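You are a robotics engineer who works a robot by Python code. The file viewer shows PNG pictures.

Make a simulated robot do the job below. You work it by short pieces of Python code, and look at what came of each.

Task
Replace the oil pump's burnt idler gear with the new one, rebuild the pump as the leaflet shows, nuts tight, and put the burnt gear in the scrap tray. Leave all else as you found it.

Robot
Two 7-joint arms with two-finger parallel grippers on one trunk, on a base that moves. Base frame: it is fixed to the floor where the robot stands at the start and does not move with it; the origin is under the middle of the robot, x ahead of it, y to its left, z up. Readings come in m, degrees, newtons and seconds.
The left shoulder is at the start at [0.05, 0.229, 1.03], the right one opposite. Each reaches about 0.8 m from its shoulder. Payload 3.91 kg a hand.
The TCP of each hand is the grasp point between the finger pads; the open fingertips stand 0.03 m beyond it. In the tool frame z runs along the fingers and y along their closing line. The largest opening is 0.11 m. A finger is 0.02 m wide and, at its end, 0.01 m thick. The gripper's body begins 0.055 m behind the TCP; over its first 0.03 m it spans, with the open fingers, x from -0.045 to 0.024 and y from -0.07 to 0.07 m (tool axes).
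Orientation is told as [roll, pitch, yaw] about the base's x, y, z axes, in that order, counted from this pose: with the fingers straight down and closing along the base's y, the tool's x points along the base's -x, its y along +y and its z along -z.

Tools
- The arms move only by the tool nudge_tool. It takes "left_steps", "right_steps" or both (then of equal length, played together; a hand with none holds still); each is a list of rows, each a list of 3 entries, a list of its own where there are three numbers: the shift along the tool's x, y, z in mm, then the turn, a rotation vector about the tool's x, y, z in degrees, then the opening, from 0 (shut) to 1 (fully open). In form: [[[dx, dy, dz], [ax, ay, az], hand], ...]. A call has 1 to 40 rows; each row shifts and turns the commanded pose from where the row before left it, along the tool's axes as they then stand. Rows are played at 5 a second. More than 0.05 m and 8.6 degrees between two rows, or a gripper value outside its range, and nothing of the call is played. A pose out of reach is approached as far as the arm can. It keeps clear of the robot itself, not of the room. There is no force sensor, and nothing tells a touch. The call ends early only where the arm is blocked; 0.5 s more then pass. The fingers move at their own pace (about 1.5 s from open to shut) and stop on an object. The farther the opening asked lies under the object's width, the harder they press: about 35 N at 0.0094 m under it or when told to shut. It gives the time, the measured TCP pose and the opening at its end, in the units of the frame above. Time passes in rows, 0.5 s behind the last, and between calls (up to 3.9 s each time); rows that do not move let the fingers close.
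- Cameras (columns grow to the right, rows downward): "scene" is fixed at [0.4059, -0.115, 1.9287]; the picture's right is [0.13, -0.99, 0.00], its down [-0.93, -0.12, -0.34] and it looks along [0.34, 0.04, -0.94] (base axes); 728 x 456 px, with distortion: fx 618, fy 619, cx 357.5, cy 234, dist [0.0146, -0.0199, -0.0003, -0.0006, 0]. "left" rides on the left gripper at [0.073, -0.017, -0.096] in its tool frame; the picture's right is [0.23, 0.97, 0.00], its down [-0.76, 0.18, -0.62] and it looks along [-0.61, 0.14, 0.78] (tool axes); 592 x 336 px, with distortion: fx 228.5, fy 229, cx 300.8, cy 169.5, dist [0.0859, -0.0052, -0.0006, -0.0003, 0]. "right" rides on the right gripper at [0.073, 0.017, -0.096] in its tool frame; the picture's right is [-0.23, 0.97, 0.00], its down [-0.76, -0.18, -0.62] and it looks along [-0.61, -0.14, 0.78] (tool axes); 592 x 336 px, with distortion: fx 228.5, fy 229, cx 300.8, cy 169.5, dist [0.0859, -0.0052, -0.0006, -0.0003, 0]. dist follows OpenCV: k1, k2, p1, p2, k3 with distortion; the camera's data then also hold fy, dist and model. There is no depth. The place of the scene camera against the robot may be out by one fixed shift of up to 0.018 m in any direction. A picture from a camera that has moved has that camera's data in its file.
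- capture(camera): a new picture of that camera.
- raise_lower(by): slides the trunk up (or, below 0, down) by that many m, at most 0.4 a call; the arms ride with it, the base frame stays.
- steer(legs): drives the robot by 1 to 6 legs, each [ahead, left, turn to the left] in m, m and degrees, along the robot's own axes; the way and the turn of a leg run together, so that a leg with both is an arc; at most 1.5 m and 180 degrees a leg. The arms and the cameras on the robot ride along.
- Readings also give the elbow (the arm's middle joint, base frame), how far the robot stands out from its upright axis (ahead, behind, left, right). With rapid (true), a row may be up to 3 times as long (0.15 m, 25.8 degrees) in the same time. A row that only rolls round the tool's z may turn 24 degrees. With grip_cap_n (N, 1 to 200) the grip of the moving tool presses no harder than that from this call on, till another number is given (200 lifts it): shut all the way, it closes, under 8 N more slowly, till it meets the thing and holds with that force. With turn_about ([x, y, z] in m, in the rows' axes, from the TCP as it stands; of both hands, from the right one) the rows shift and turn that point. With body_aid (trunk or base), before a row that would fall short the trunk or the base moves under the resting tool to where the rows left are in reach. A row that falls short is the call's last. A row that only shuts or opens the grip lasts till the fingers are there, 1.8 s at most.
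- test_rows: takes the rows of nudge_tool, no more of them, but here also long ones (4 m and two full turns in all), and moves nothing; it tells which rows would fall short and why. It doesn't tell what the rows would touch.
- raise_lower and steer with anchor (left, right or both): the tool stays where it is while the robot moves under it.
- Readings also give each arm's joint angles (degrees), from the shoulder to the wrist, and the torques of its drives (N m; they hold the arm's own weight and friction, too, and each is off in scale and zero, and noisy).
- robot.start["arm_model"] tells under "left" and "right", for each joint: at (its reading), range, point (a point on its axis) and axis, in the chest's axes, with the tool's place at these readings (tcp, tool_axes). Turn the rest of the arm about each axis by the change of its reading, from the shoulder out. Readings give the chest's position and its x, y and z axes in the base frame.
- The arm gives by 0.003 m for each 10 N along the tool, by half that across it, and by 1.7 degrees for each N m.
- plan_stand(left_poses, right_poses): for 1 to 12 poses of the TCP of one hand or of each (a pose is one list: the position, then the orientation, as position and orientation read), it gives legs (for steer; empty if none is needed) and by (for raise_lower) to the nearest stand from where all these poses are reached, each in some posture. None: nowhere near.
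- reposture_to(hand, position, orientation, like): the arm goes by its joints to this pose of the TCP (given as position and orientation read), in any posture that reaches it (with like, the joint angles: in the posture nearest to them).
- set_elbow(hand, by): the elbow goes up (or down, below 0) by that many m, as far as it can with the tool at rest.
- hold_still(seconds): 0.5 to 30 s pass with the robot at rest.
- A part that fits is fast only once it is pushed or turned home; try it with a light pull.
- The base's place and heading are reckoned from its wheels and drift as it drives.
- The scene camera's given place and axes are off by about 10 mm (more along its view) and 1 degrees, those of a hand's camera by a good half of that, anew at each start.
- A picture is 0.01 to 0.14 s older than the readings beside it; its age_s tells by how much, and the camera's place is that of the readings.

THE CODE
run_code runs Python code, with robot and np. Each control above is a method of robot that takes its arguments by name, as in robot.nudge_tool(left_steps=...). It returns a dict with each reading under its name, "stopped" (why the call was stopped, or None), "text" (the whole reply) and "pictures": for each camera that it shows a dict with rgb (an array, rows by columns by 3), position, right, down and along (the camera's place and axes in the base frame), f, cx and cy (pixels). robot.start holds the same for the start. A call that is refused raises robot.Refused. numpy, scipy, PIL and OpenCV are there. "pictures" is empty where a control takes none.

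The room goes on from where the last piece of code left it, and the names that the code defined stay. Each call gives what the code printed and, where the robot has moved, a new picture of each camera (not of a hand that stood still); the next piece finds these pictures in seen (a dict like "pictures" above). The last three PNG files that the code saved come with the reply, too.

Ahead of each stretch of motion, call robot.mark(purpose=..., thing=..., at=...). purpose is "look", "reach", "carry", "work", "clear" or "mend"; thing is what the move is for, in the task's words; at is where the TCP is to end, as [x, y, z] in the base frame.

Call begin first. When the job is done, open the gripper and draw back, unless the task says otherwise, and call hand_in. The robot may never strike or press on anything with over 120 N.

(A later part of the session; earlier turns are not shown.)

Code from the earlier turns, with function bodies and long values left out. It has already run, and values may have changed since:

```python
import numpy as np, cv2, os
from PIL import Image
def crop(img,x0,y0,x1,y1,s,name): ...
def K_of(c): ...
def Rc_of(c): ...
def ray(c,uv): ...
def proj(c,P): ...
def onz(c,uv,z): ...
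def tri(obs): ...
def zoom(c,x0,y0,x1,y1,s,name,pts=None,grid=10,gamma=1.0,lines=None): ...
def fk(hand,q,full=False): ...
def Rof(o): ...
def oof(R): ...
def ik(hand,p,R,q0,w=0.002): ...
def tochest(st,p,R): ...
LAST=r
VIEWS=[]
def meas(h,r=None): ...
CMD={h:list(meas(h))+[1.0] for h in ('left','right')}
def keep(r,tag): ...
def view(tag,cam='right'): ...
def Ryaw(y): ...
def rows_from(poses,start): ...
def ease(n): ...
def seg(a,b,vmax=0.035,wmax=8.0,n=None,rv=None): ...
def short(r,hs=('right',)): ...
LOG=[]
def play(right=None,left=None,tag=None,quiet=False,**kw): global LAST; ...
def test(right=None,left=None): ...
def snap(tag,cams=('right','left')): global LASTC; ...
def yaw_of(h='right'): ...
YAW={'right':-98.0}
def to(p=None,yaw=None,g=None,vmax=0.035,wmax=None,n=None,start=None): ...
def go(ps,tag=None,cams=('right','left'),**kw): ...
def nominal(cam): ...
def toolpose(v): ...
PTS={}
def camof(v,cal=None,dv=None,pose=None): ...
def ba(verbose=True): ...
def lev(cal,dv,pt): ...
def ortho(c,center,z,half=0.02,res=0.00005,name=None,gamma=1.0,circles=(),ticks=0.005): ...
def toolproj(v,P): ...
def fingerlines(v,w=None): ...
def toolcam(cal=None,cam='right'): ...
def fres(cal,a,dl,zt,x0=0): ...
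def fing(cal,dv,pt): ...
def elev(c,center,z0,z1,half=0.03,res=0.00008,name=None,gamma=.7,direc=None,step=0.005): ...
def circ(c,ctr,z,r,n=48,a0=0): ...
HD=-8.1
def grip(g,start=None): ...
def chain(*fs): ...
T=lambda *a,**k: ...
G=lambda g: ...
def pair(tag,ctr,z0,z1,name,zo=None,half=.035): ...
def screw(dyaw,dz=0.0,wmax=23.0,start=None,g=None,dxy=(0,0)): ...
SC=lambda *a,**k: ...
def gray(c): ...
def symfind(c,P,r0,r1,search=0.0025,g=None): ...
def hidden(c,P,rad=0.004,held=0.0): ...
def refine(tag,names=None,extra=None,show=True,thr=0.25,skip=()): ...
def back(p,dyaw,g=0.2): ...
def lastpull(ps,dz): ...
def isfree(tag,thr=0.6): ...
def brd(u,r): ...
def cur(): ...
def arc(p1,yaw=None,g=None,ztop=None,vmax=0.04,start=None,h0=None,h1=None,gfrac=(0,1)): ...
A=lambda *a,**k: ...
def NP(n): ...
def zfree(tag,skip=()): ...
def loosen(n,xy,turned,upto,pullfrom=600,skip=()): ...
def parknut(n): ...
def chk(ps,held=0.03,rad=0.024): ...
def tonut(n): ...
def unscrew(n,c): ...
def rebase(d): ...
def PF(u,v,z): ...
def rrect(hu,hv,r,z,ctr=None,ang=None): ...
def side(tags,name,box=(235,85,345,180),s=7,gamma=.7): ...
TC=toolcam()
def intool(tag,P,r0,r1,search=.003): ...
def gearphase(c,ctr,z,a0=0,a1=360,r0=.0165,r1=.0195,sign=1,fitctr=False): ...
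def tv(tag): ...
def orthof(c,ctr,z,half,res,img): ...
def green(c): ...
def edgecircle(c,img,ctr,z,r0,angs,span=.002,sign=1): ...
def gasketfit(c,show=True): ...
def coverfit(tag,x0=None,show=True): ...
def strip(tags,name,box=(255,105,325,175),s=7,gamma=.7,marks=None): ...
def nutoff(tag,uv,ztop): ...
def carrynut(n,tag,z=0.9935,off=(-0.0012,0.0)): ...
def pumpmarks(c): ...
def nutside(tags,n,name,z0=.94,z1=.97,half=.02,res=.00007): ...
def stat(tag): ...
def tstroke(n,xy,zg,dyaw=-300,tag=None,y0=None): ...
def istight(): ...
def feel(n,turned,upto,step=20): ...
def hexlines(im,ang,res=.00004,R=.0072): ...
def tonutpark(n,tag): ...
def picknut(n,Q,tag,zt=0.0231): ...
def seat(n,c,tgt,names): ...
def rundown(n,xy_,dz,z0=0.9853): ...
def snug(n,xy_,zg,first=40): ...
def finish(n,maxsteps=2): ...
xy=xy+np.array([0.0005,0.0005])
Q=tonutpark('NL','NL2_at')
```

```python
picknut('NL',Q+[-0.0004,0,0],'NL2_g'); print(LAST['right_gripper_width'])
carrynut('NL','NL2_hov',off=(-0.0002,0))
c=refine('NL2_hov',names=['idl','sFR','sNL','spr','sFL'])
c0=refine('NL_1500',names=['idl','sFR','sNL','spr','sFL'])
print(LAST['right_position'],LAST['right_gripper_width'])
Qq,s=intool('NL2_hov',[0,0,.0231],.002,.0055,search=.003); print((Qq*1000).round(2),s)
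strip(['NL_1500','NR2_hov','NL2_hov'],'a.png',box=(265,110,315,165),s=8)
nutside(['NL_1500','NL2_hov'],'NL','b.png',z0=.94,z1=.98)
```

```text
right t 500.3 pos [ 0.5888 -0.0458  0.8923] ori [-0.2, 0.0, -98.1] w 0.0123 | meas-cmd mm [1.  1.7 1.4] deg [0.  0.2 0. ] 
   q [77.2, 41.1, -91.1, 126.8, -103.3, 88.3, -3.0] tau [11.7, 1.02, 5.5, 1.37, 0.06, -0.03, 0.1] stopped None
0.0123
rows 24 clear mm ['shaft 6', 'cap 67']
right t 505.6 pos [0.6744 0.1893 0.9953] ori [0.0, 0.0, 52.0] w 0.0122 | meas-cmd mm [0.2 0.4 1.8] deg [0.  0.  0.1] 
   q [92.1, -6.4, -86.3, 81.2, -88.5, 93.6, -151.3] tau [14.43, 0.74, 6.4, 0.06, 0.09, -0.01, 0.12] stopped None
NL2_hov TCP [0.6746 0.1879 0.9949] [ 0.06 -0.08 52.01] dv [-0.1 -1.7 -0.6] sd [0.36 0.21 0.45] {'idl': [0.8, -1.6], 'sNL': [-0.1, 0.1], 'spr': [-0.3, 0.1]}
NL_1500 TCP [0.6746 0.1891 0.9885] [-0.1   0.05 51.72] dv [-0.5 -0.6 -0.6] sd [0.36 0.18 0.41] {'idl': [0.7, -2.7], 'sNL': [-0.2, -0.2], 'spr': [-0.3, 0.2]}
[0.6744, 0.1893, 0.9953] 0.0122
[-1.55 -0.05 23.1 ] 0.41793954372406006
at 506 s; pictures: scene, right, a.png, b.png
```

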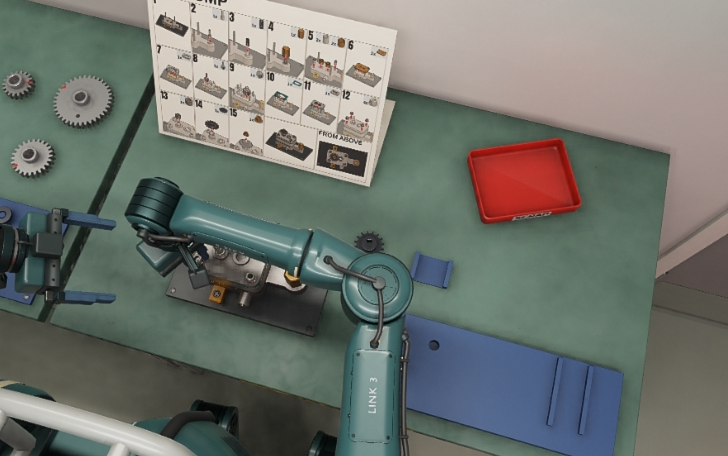

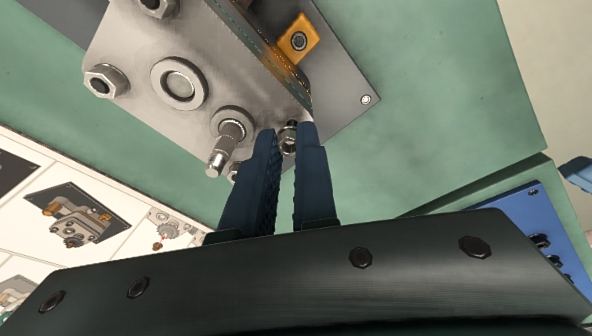

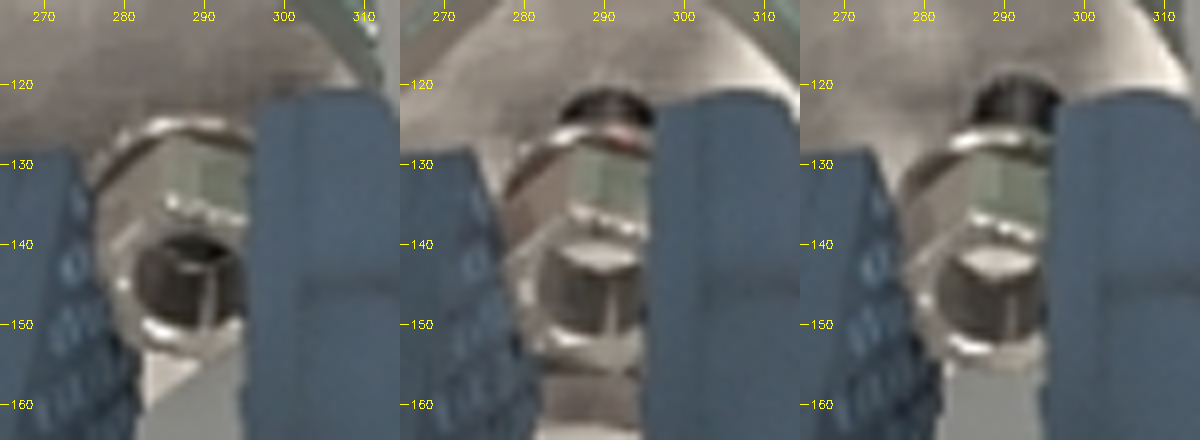

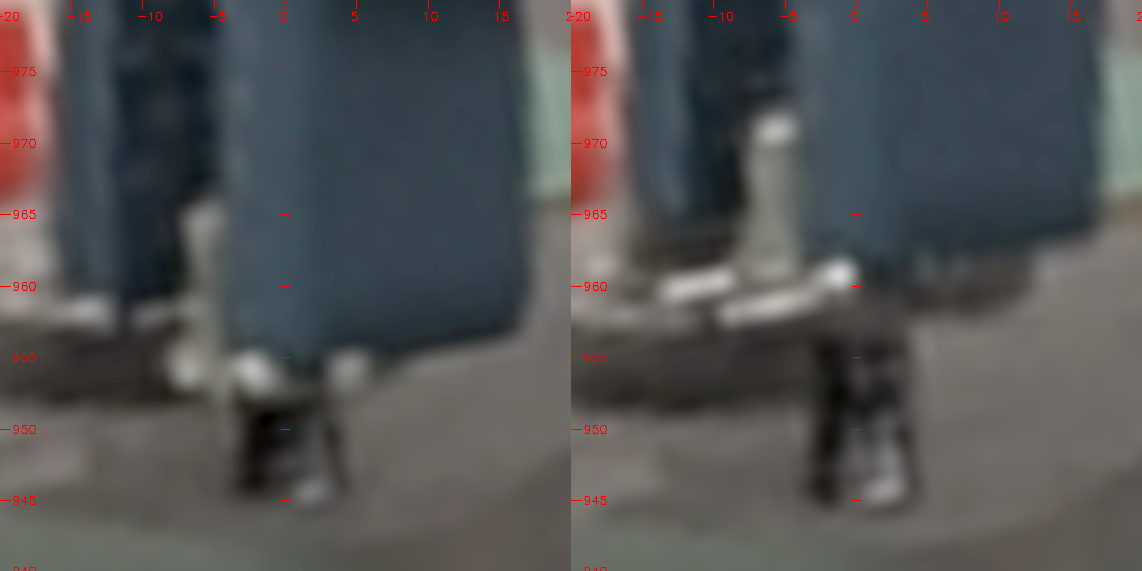

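```python
def circ(ctr,z,r,n=24):
    a=np.linspace(0,2*np.pi,n,endpoint=False); return np.c_[ctr[0]+r*np.cos(a),ctr[1]+r*np.sin(a),np.full(n,z)]
ims=[]
for t,n in [('NR2_hov','NR'),('FR2_hov','FR'),('NL2_hov','NL')]:
    cc=camof(view(t)); print(t,cc['TP'],PTS[n])
    box=(270,108,310,160); s=10
    im=Image.fromarray(view(t)['rgb']).crop(box).resize(((box[2]-box[0])*s,(box[3]-box[1])*s),Image.BICUBIC)
    im=np.array(im); im=(255*(im/255.)**.7).astype(np.uint8).copy()
    for P,col in [(circ(PTS[n],0.9455,.0033),(255,0,0)),(circ(PTS[n],0.956,.003),(255,255,0))]:
        for u in proj(cc,P): cv2.circle(im,(int((u[0]+.5-box[0])*s),int((u[1]+.5-box[1])*s)),2,col,-1)
    for P,col in [(circ((0,0),0.0231,.0035),(0,255,0)),(circ((0,0),0.0335,.007),(0,255,255))]:
        for u in proj(TC,P): cv2.circle(im,(int((u[0]+.5-box[0])*s),int((u[1]+.5-box[1])*s)),2,col,-1)
    ims.append(im)
Image.fromarray(np.hstack(ims)).save('a.png')
```

```text
NR2_hov [0.6615 0.1013 0.9952] [0.6622 0.1023 0.9558]
FR2_hov [0.7162 0.0933 0.9946] [0.7174 0.0945 0.9559]
NL2_hov [0.6746 0.1879 0.9949] [0.6744 0.1889 0.956 ]
at 506 s; pictures: a.png
```

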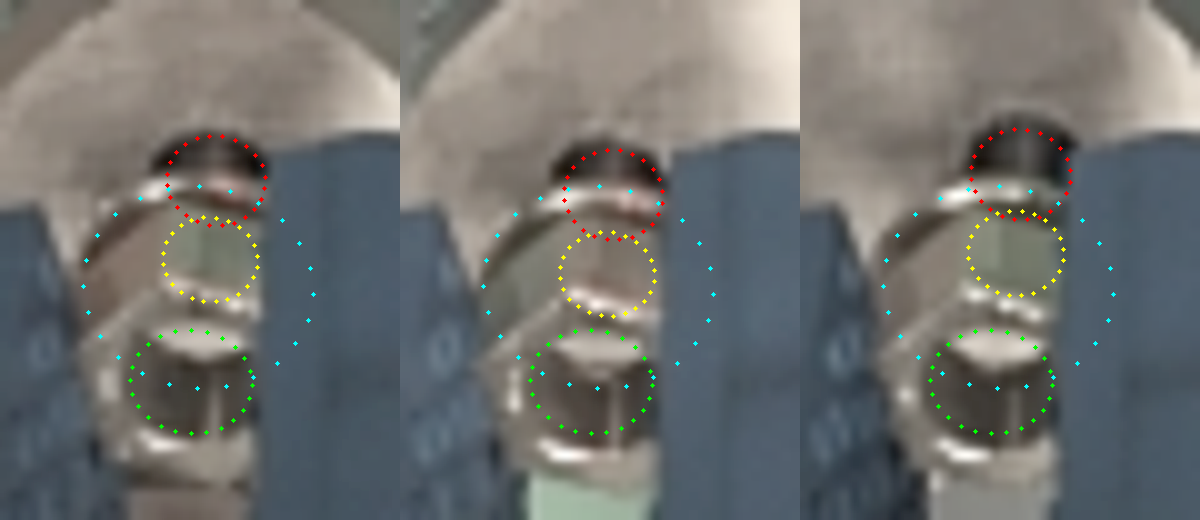

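```python
xy,dz,ok=seat('NL',c,c['TP'][:2]+[-0.0011,0.0002],['sNL','spr']); print(ok)
strip(['NR2_a','NL2_hov','NL2_a'],'a.png',box=(265,110,315,165),s=8)
```

```text
shift [-1.1  0.2] dz 1.6
NL2_a z 0.9863 z-cmd 1.1 yaw lag 0.1 w 0.0122 tau [14.18, 0.67, 6.2, -0.06, 0.13, 0.05, 0.06] 
NL2_a TCP [0.6728 0.1856 0.9909] [ 0.05 -0.03 52.01] dv [-2.4 -4.1  4.9] sd [0.42 0.17 0.46] {'sNL': [0.2, -0.1], 'spr': [-0.1, 0.0]}
False
at 507 s; pictures: scene, right, a.png
```

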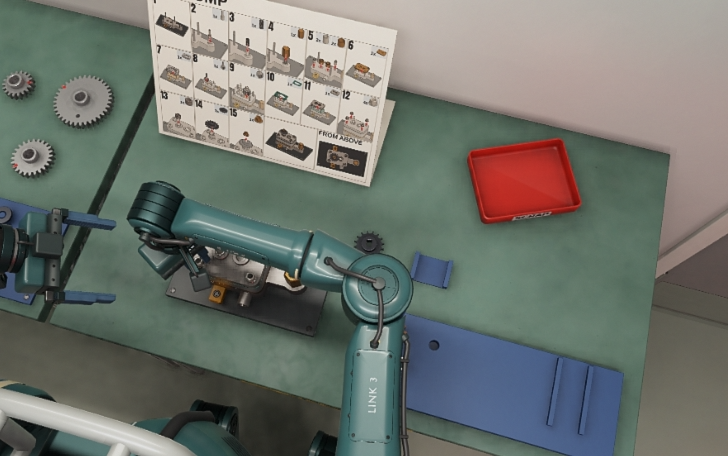

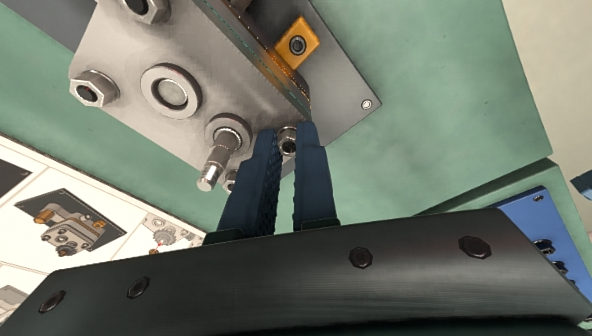

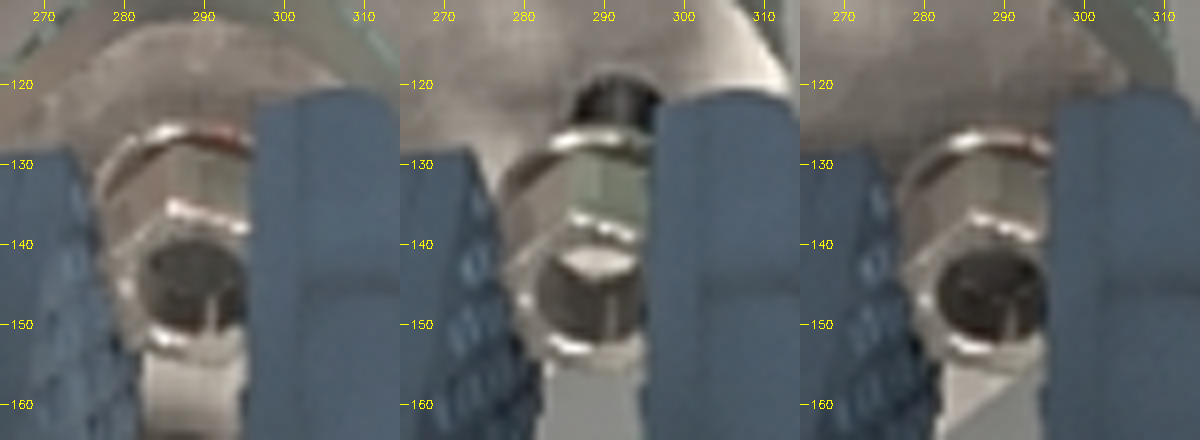

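```python
xy=xy+np.array([0.0004,0.0005])
rundown('NL',xy,0.0013)
ok=finish('NL') if LAST['right_gripper_width']<0.0128 else True; print(ok)
snap('NL3_t')
strip(['NL3_300','NL3_900','NL3_t'],'a.png',box=(265,110,315,165),s=8)
```

```text
NL3_300 z 0.9842 z-cmd 2.4 yaw lag 0.0 w 0.0122 tau [14.19, -0.48, 6.15, 0.27, 0.72, 0.16, 0.12] 
NL3_600 z 0.9839 z-cmd 2.4 yaw lag 0.0 w 0.0122 tau [14.44, 0.1, 6.35, 0.44, 0.62, 0.1, 0.08] 
NL3_900 z 0.9829 z-cmd 2.4 yaw lag 0.0 w 0.0122 tau [14.21, -0.14, 5.96, 0.93, 0.59, 0.16, 0.1] 
NL3_1200 z 0.9816 z-cmd 2.2 yaw lag 0.0 w 0.0122 tau [15.21, 0.0, 7.49, 0.63, 0.59, 0.05, 0.08] 
NL3_1500 z 0.9818 z-cmd 3.4 yaw lag 0.3 w 0.0124 tau [12.98, 0.14, 5.56, 0.72, 0.6, 0.0, 0.32] 
NL +13 z 0.9818 z-cmd 3.4 yaw lag 0.6 w 0.0125 tau [14.07, -0.34, 6.01, -0.42, 0.63, 0.18, 0.3] 
[95.2, -6.5, -92.5, 81.7, -84.8, 87.7, 161.4]
False
at 541 s; pictures: scene, right, a.png
```

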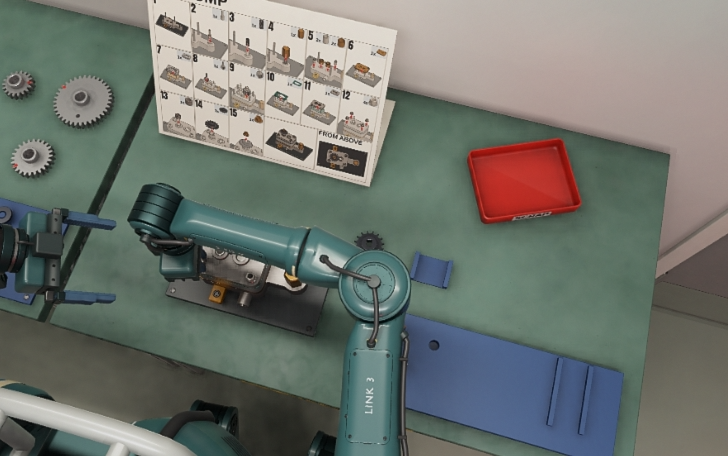

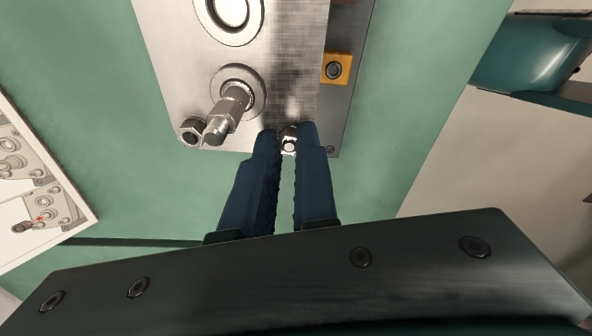

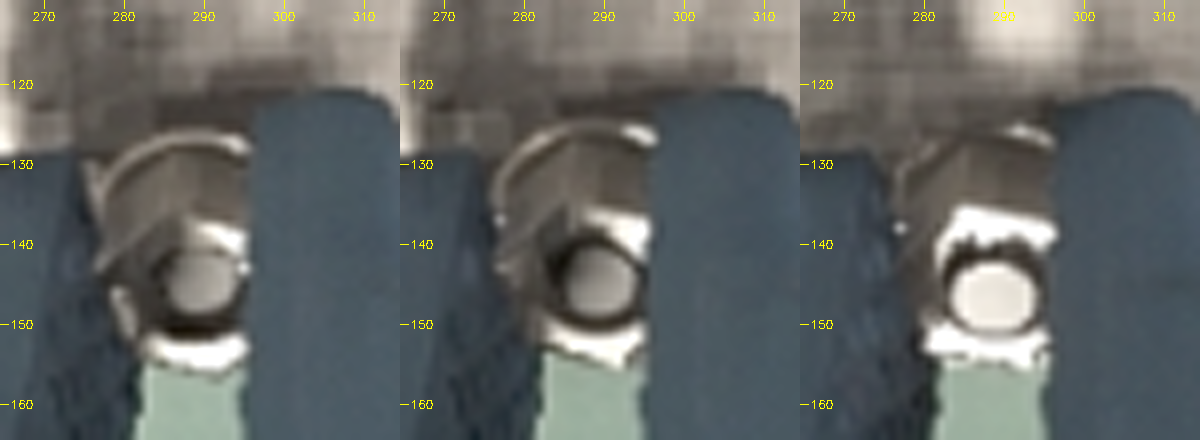

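```python
a=cur(); go([(a[0],Ryaw(a[3]-8),0,a[3]-8)],quiet=True); stat('NL +8'); snap('NL3_t')
for t in ['spc_grip','spc_up','spc_down','spk_grip','spk_up','spk_over','spk_down','sn_grip','sn_1500']:
    try:
        cc=camof(view(t)); print(t,cc['TP'],oof(cc['TR']).round(1))
    except Exception as e: print(t,'--',e)
print([v['tag'] for v in VIEWS if v['cam']=='right'][:60])
strip(['spc_grip','spc_up','spc_down'],'a.png',box=(245,85,335,185),s=4)
strip(['NL3_1500','NL3_t'],'b.png',box=(265,110,315,165),s=8)
```

```text
NL +8 z 0.9819 z-cmd 3.5 yaw lag 0.4 w 0.0127 tau [13.26, 0.63, 5.29, 0.12, 0.62, 0.23, 0.28] 
spc_grip [0.6981 0.1597 0.9884] [  0.1  -0.2 -98.4]
spc_up [0.6981 0.16   1.0389] [  0.   -0.2 -98.5]
spc_down [ 0.5666 -0.1553  0.9136] [  0.   -0.2 -98.4]
spk_grip [0.6983 0.1593 1.0062] [ -0.1   0.2 -98.3]
spk_up [0.6985 0.1598 1.0412] [ -0.1   0.  -98.3]
spk_over [0.6994 0.1603 1.0405] [  0.   -0.1 -98.2]
spk_down [ 0.7727 -0.0775  0.8986] [ -0.    0.2 -98.3]
sn_grip [0.6992 0.1583 1.0181] [  0.2  -0.2 111.5]
sn_1500 [0.6977 0.1589 1.0288] [ 0.1 -0.  52. ]
['start', 'stand', 'in1', 'in2', 'in3', 'sn_grip', 'sn_60', 'sn_300', 'sn_pull', 'sn_g2', 'sn_600', 'sn_900', 'sn_1200', 'sn_1500', 'sn_over', 'sn_down', 'spk_over', 'spk_grip', 'spk_up', 'spk_dn0', 'spk_down', 'spc_over', 'spc_grip', 'spc_up', 'spc_dn0', 'spc_down', 'FL_over', 'FL_g', 'FL_300', 'FL_600', 'FL_900', 'FL_1200', 'FL_1500', 'FL_dn0', 'FL_down', 'NR_over', 'NR_g', 'NR_300', 'NR_600', 'NR_900', 'NR_1200', 'NR_1500', 'NR_dn0', 'NR_down', 'FR_over', 'FR_g', 'FR_300', 'FR_600', 'FR_900', 'FR_1200', 'FR_1500', 'FR_dn0', 'FR_down', 'NL_over', 'NL_g', 'NL_300', 'NL_600', 'NL_900', 'NL_1200', 'NL_1500']
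at 542 s; pictures: scene, right, a.png, b.png
```

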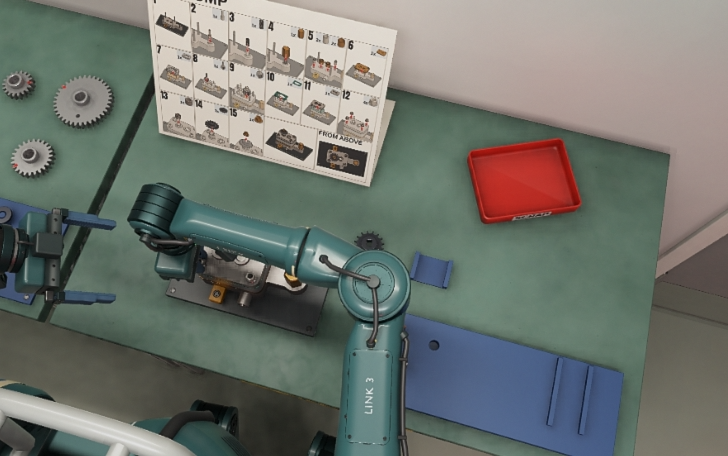

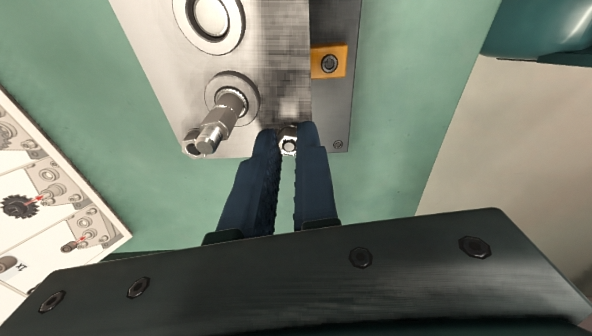

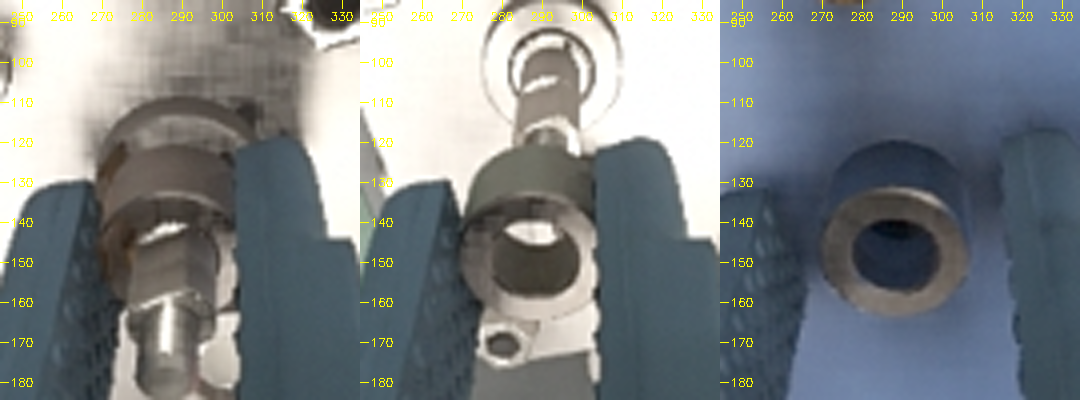

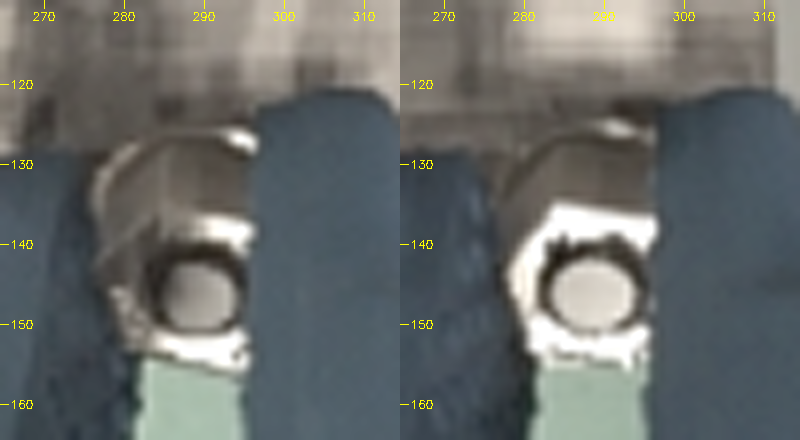

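```python
robot.mark(purpose="clear",thing="cover nut",at=list(CMD['right'][0]+[0,0,.03]))
xy_=np.array([0.5666,-0.1555])-[0.0012,0.0008]
ps0=chain(G(0.2),T(CMD['right'][0]+[0,0,.03],vmax=.016))
ps=arc([*xy_,0.937],HD-90,g=0.32,ztop=1.10,start=ps0[-1],gfrac=(0.3,0.8)); ps+=to([*xy_,0.9108],vmax=.011,start=ps[-1])
chk(ps0+ps)
print(np.array([p[0] for p in ps]).round(3)[[0,3,6,9,12,15,-8,-6,-4]])
go(ps0[:1],quiet=True)
robot.mark(purpose="reach",thing="spacer",at=[0.5666,-0.1555,0.913])
go(ps0[1:]+ps,'spc2_at')
for t in ['spc_down','spc2_at']:
    Q,s=intool(t,[0,0,.0195],.0045,.012,search=.004); print(t,(Q*1000).round(2),s)
strip(['spc_down','spc2_at'],'a.png',box=(245,95,335,185),s=6,marks=proj(TC,[Q]))
```

```text
rows 30 clear mm ['shaft 8', 'cap 95']
[[ 0.673  0.189  1.016]
 [ 0.665  0.161  1.07 ]
 [ 0.644  0.095  1.089]
 [ 0.623  0.026  1.092]
 [ 0.601 -0.042  1.086]
 [ 0.581 -0.107  1.064]
 [ 0.566 -0.153  0.986]
 [ 0.565 -0.156  0.945]
 [ 0.565 -0.156  0.933]]
right t 548.6 pos [ 0.5664 -0.1561  0.9132] ori [-0.3, -0.1, -97.9] w 0.0354 | meas-cmd mm [1.  0.2 2.4] deg [-0.1  0.3  0.2] 
   q [73.2, 65.3, -84.4, 133.3, -101.6, 87.8, -21.4] tau [9.47, 1.64, 5.42, 1.92, 0.13, 0.03, 0.1] stopped None
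spc_down [ 0.34  0.38 19.5 ] 0.44156312942504883
spc2_at [ 0.12 -0.53 19.5 ] 0.4239337146282196
at 549 s; pictures: scene, right, a.png
```

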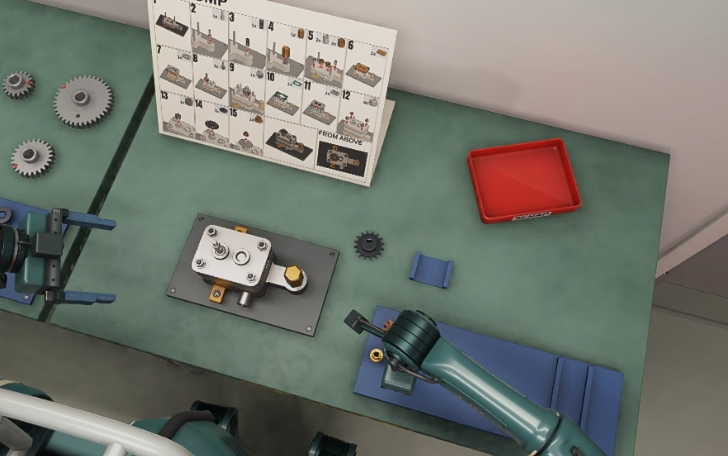

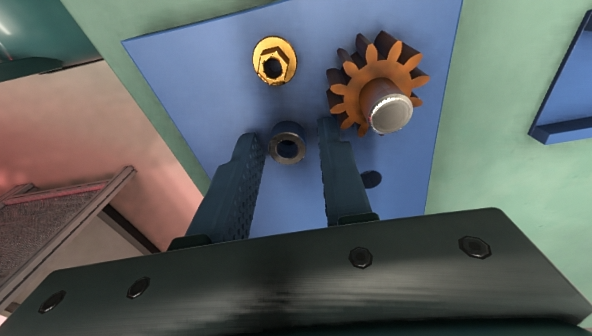

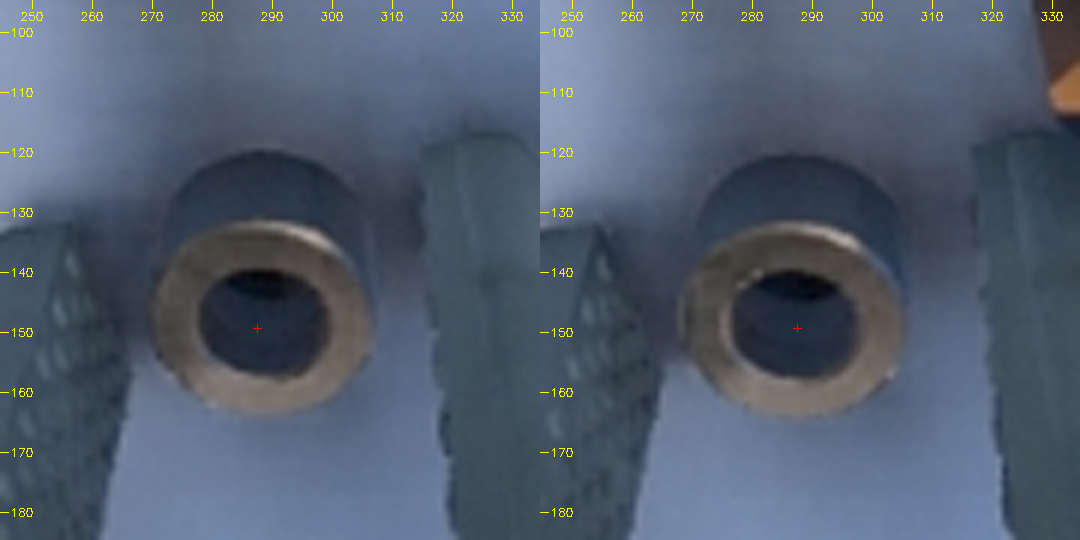

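```python
go(chain(G(0)),'spc2_g',cams=('right',))
SP=PTS['spr'][:2]
robot.mark(purpose="carry",thing="spacer",at=[*SP,0.988])
xy=SP+[-0.0006,0.0]
ps=chain(T(CMD['right'][0]+[0,0,.02],vmax=.02),A([*xy,1.046],ztop=1.10),T([*xy,1.033],vmax=.008))
chk(ps,held=.035,rad=.012); go(ps,'spc2_hov')
c=refine('spc2_hov',names=['sFL','sNL','idl','sFR','sNR','lugF'])
c0=refine('spc_up',names=['FL','NL','idl','FR','NR','lugF'])
for t in ['spc_up','spc2_hov']:
    Q,s=intool(t,[0,0,.0195],.0045,.012,search=.004); print(t,(Q*1000).round(2),s)
strip(['spc_up','spc2_hov'],'a.png',box=(255,80,325,175),s=7)
nutside(['spc_up','spc2_hov'],'spr','b.png',z0=.975,z1=1.02,half=.025,res=.00009)
```

```text
right t 549.4 pos [ 0.5665 -0.156   0.9134] ori [-0.3, -0.1, -97.9] w 0.0204 | meas-cmd mm [1.1 0.3 2.6] deg [-0.1  0.3  0.2] 
   q [73.2, 65.3, -84.3, 133.3, -101.5, 87.8, -21.4] tau [9.05, 2.12, 5.05, 1.55, 0.08, -0.01, 0.07] stopped None
rows 18 clear mm ['shaft 3', 'cap 91']
right t 553.4 pos [0.6992 0.159  1.0338] ori [-0.3, -0.1, -97.9] w 0.0204 | meas-cmd mm [ 1.3 -0.6  0.8] deg [-0.1  0.3  0.2] 
   q [98.9, -2.5, -87.4, 79.4, -81.5, 93.8, -6.9] tau [15.12, 0.53, 6.38, -1.17, 0.04, -0.02, 0.1] stopped None
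spc2_hov TCP [0.6987 0.1593 1.0337] [ -0.27  -0.03 -97.91] dv [-0.6  0.1 -0.5] sd [0.36 0.42 0.7 ] {'sFR': [-0.1, -0.0], 'sNR': [-0.3, -0.3], 'lugF': [0.2, 0.1]}
spc_up TCP [0.6981 0.1599 1.0387] [  0.04  -0.17 -98.42] dv [-0.6  0.1 -0.3] sd [0.22 0.24 0.66] {'FL': [-0.1, -0.1], 'NL': [0.1, 0.0], 'lugF': [-0.0, 0.1]}
spc_up [-2.09 -0.23 19.5 ] 0.30934345722198486
spc2_hov [-1.66  0.63 19.5 ] 0.2442125529050827
at 553 s; pictures: scene, right, a.png, b.png
```

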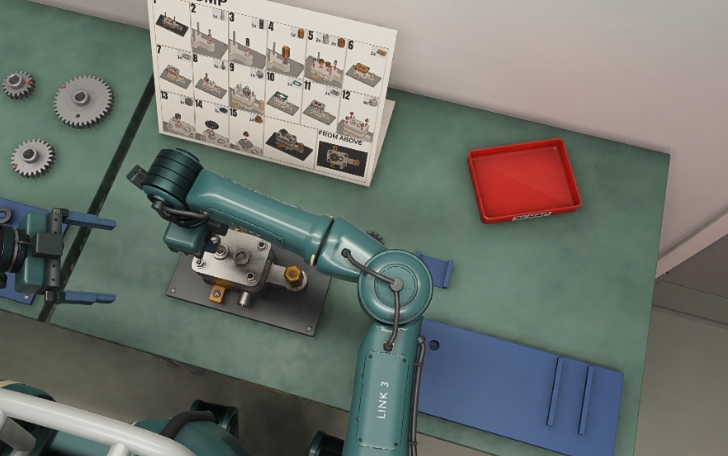

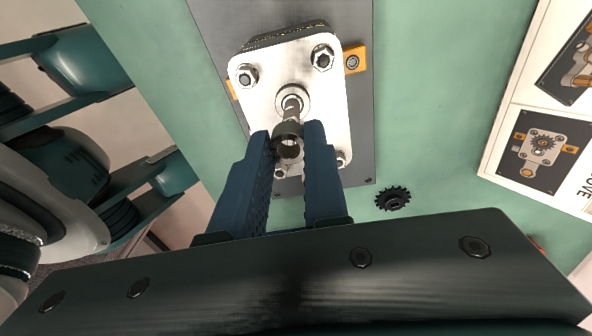

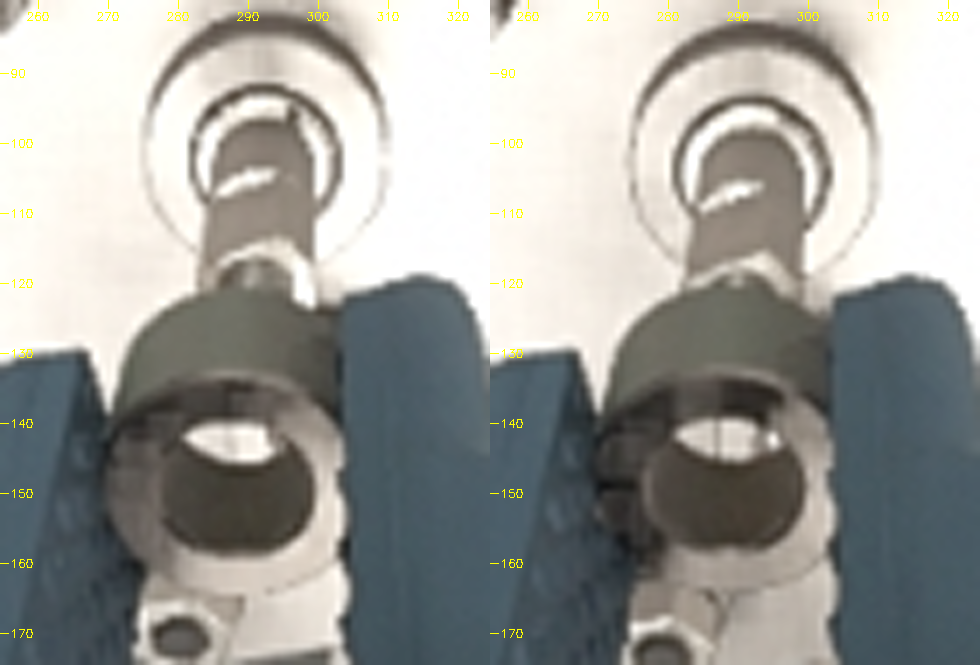

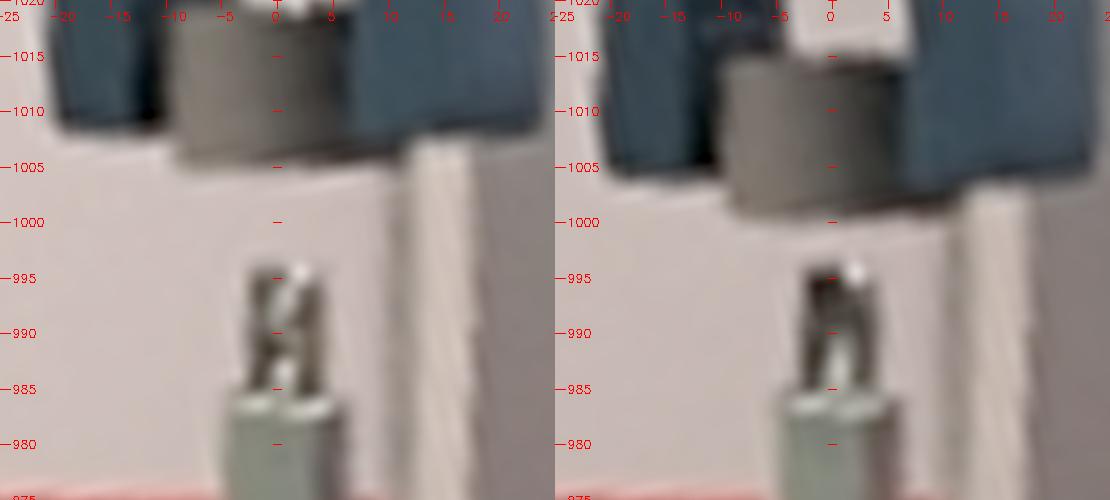

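```python
xy=CMD['right'][0][:2]+[-0.0003,0.0002]
go(chain(T([*xy,1.0195],vmax=.008),T([*xy,1.012],n=2)),quiet=True); stat('spc a')
if LAST['right_position'][2]<1.0152:
    go(chain(T([*xy,0.9868],vmax=.008)),quiet=True); stat('spc b')
snap('spc2_in')
strip(['spc_grip','spc2_in'],'a.png',box=(255,100,325,190),s=7)
nutside(['spc_grip','spc2_in'],'spr','b.png',z0=.94,z1=1.0,half=.025,res=.00009)
```

```text
spc a z 1.0138 z-cmd 1.8 yaw lag 0.2 w 0.0204 tau [15.18, 1.28, 6.54, -0.59, 0.15, -0.04, 0.11] 
spc b z 0.9885 z-cmd 1.7 yaw lag 0.2 w 0.0204 tau [14.13, -1.44, 6.39, 0.05, 0.64, -0.16, 0.09]
at 556 s; pictures: scene, right, a.png, b.png
```

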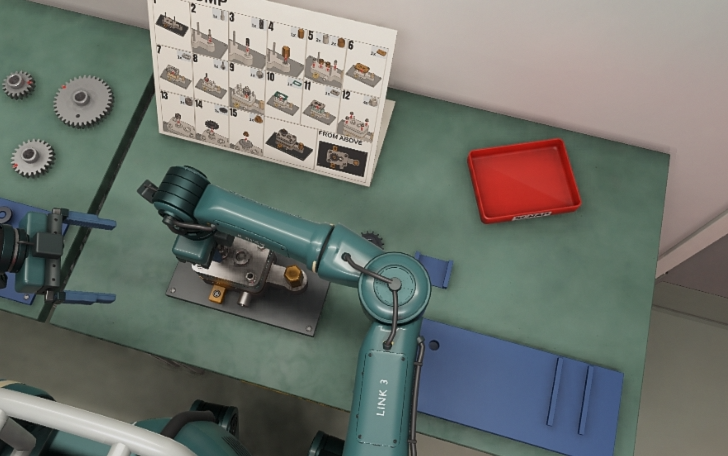

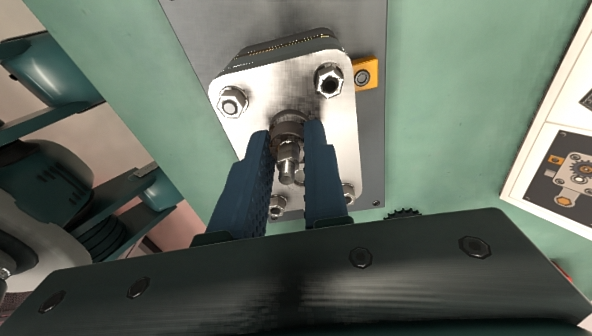

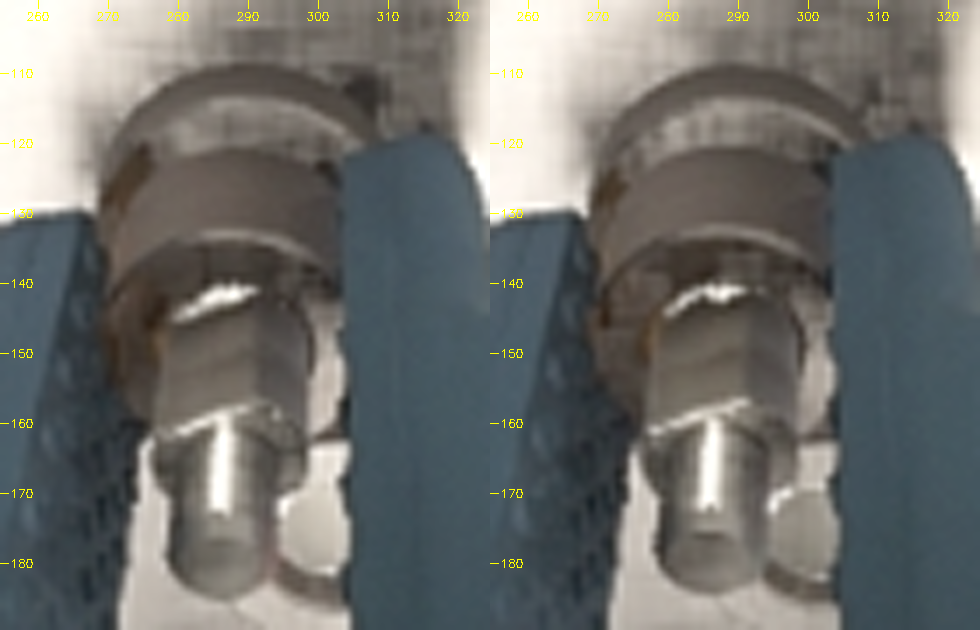

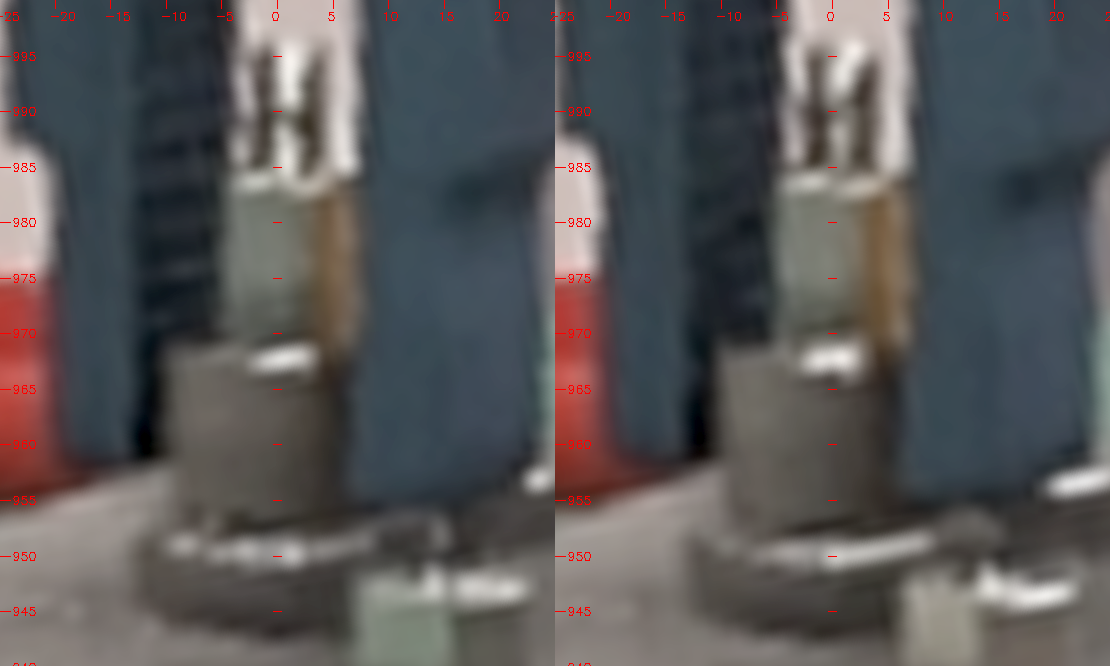

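```python
ims=[]
for t in ['spk_down','spc2_hov']:
    cc=camof(view(t))
    Qs,s=symfind(cc,np.array([0.772,-0.078,0.874]),.008,.016,search=.005); print(t,Qs,s)
    ims.append(ortho(cc,[0.772,-0.078],0.874,.03,.00012,'a.png',circles=[(Qs[:2],.0135)]) if False else None)
tl=[v['tag'] for v in VIEWS if v['cam']=='right']
best=[]
for t in dict.fromkeys(tl):
    cc=camof(view(t)); P=np.array([0.772,-0.078,0.874]); u=proj(cc,P)[0]
    d=np.linalg.norm(cc['position']-P) if 'position' in cc else 0
    if 20<u[0]<570 and 15<u[1]<200 and not hidden(cc,P,.02): best.append((round(d,3),t,u.round()))
print(sorted(best,key=lambda x:x[0])[:12])
```

```text
spk_down [ 0.7692 -0.0811  0.874 ] 0.11082282662391663
spc2_hov [ 0.7706 -0.08    0.874 ] 0.2901116609573364
[(np.float64(0.137), 'FL_down', array([424., 126.])), (np.float64(0.137), 'FL2_at', array([421., 130.])), (np.float64(0.137), 'FL2_g', array([425., 125.])), (np.float64(0.138), 'FL_dn0', array([425., 125.])), (np.float64(0.156), 'NR_dn0', array([510., 110.])), (np.float64(0.156), 'NR_down', array([510., 110.])), (np.float64(0.156), 'NR2_at', array([513., 122.])), (np.float64(0.157), 'NR2_g', array([509., 116.])), (np.float64(0.301), 'new_5', array([515., 168.])), (np.float64(0.301), 'new_6', array([515., 168.])), (np.float64(0.302), 'idl_grip', array([515., 167.])), (np.float64(0.303), 'idl_3', array([513., 164.]))]
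at 556 s; pictures: none, as the robot has not moved
```

```python
ims=[]
for t in ['spk_down','FL2_at','NR2_at']:
    cc=camof(view(t))
    ims.append(ortho(cc,[0.7706,-0.080],0.874,.028,.00011,gamma=.55,circles=(.0135,)))
Image.fromarray(np.hstack(ims)).save('a.png')
ims=[]
for t in ['spk_up','spc2_hov']:
    cc=camof(view(t))
    ims.append(ortho(cc,SP,0.984,.02,.00007,gamma=.8,circles=(.006,)))
for t in ['spc_grip','spc2_in']:
    cc=camof(view(t))
    ims.append(ortho(cc,SP,0.984,.012,.000042,gamma=.8,circles=(.006,))[:571,:571])
Image.fromarray(np.hstack(ims[2:])).save('b.png')
strip(['spk_grip','spk_up','spk_down'],'c.png',box=(245,95,335,185),s=5,gamma=.55)
```

```text
at 556 s; pictures: a.png, b.png, c.png
```

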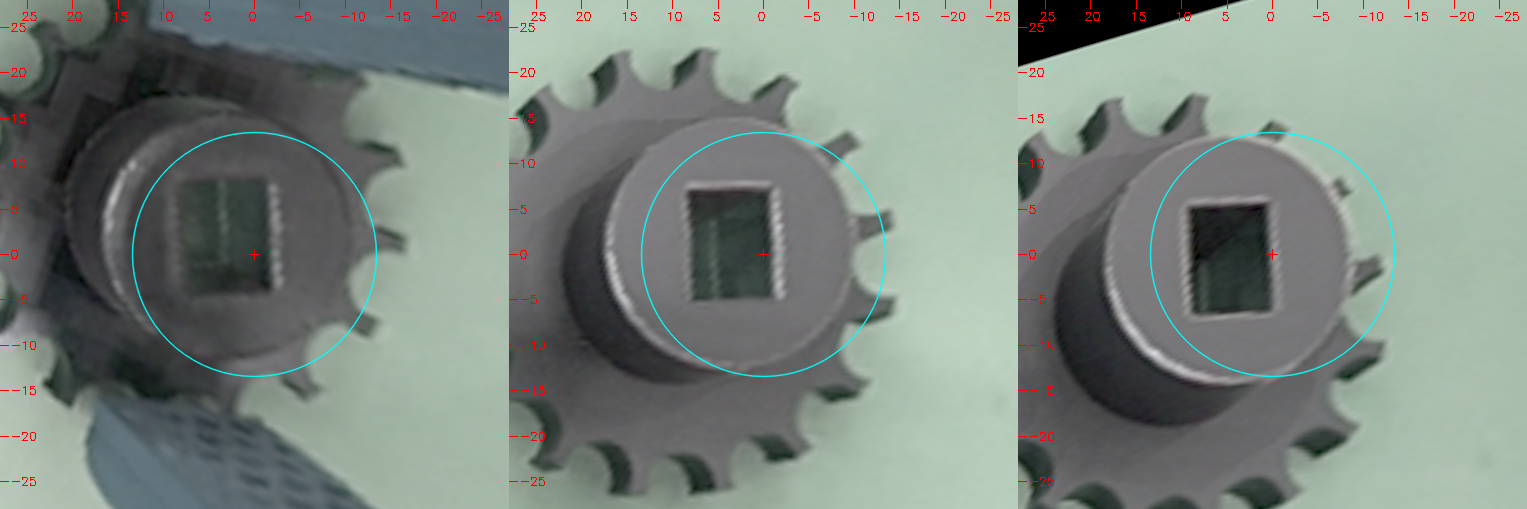

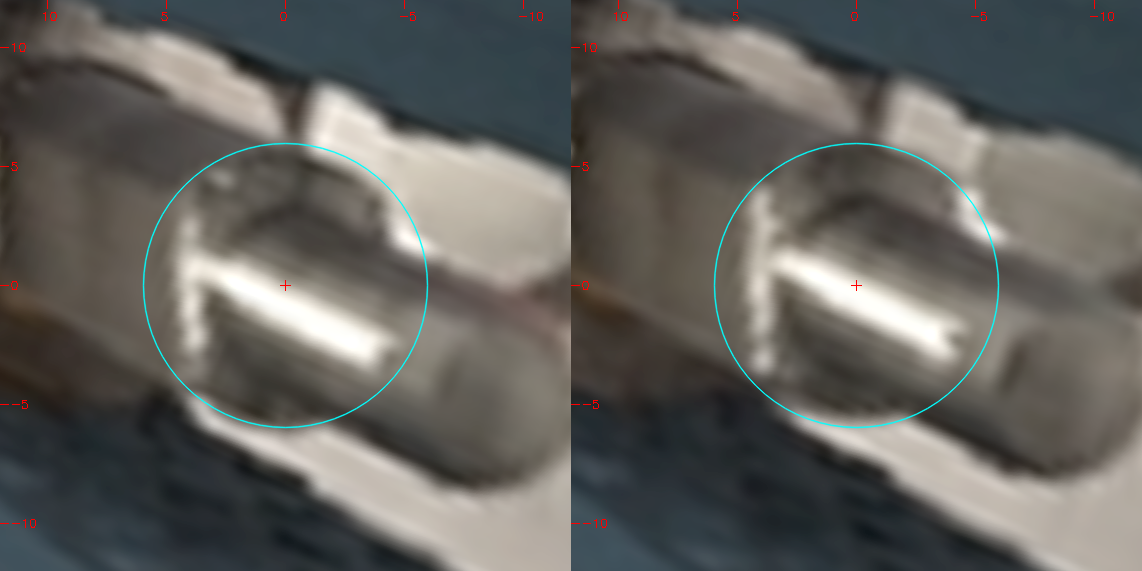

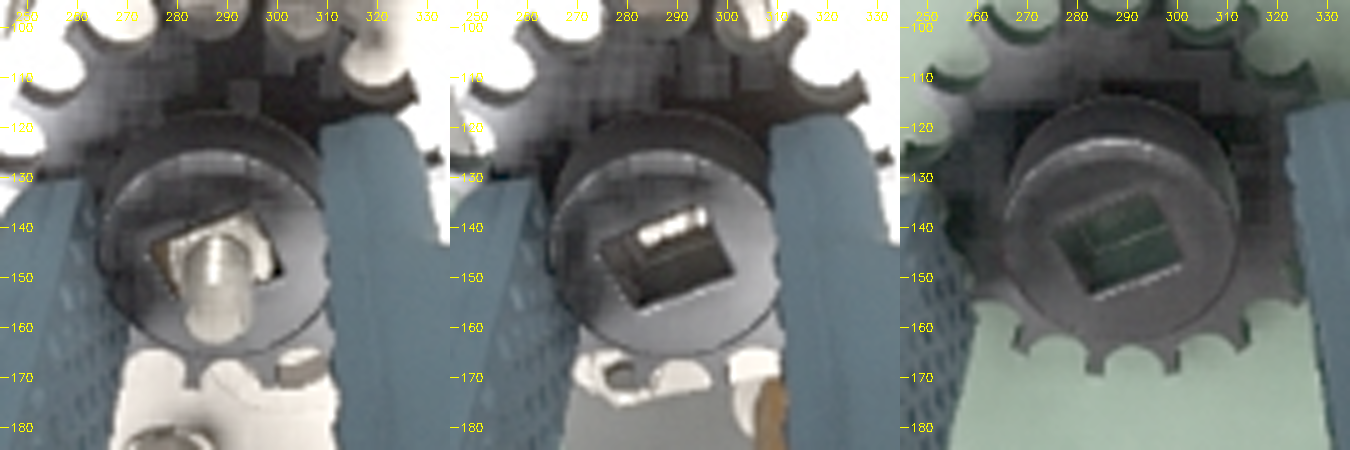

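```python
robot.mark(purpose="clear",thing="spacer",at=[*SP,1.035])
xy_=np.array([0.7722,-0.0771])-[0.0009,0.0003]
ps0=chain(G(0.28),T(CMD['right'][0]+[0,0,.042],vmax=.02))
ps=arc([*xy_,0.920],HD-90,g=0.38,ztop=1.075,start=ps0[-1],gfrac=(0.2,0.7)); ps+=to([*xy_,0.8938],vmax=.011,start=ps[-1])
chk(ps[1:],rad=.014); print(np.array([p[0] for p in ps]).round(3))
go(ps0[:1],quiet=True)
robot.mark(purpose="reach",thing="sprocket",at=[0.7722,-0.0771,0.8955])
go(ps0[1:]+ps,'spk2_at')
for t in ['spk_up','spk2_at']:
    Q,s=intool(t,[0,0,.0217],.0095,.0155,search=.004); print(t,(Q*1000).round(2),s)
strip(['spk_up','spk2_at'],'a.png',box=(245,95,335,185),s=6,gamma=.55,marks=proj(TC,[Q]))
```

```text
rows 15 clear mm ['shaft 32', 'cap 79']
[[ 0.698  0.158  1.041]
 [ 0.703  0.142  1.059]
 [ 0.714  0.108  1.068]
 [ 0.724  0.073  1.07 ]
 [ 0.735  0.038  1.068]
 [ 0.746  0.004  1.063]
 [ 0.756 -0.029  1.051]
 [ 0.765 -0.056  1.027]
 [ 0.769 -0.071  0.994]
 [ 0.771 -0.076  0.958]
 [ 0.771 -0.077  0.932]
 [ 0.771 -0.077  0.92 ]
 [ 0.771 -0.077  0.916]
 [ 0.771 -0.077  0.907]
 [ 0.771 -0.077  0.898]
 [ 0.771 -0.077  0.894]]
right t 560.8 pos [ 0.7734 -0.0778  0.895 ] ori [0.0, 0.3, -98.0] w 0.0414 | meas-cmd mm [ 2.1 -0.4  1.2] deg [ 0.3 -0.   0.1] 
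   q [84.2, 28.8, -94.2, 83.2, -94.1, 82.2, -34.4] tau [16.49, 0.19, 6.43, 0.36, 0.06, -0.04, 0.08] stopped None
spk_up [ 1.49  1.14 21.7 ] 0.18168224394321442
spk2_at [ 4.28 -0.78 21.7 ] 0.12106525897979736
at 561 s; pictures: scene, right, a.png
```

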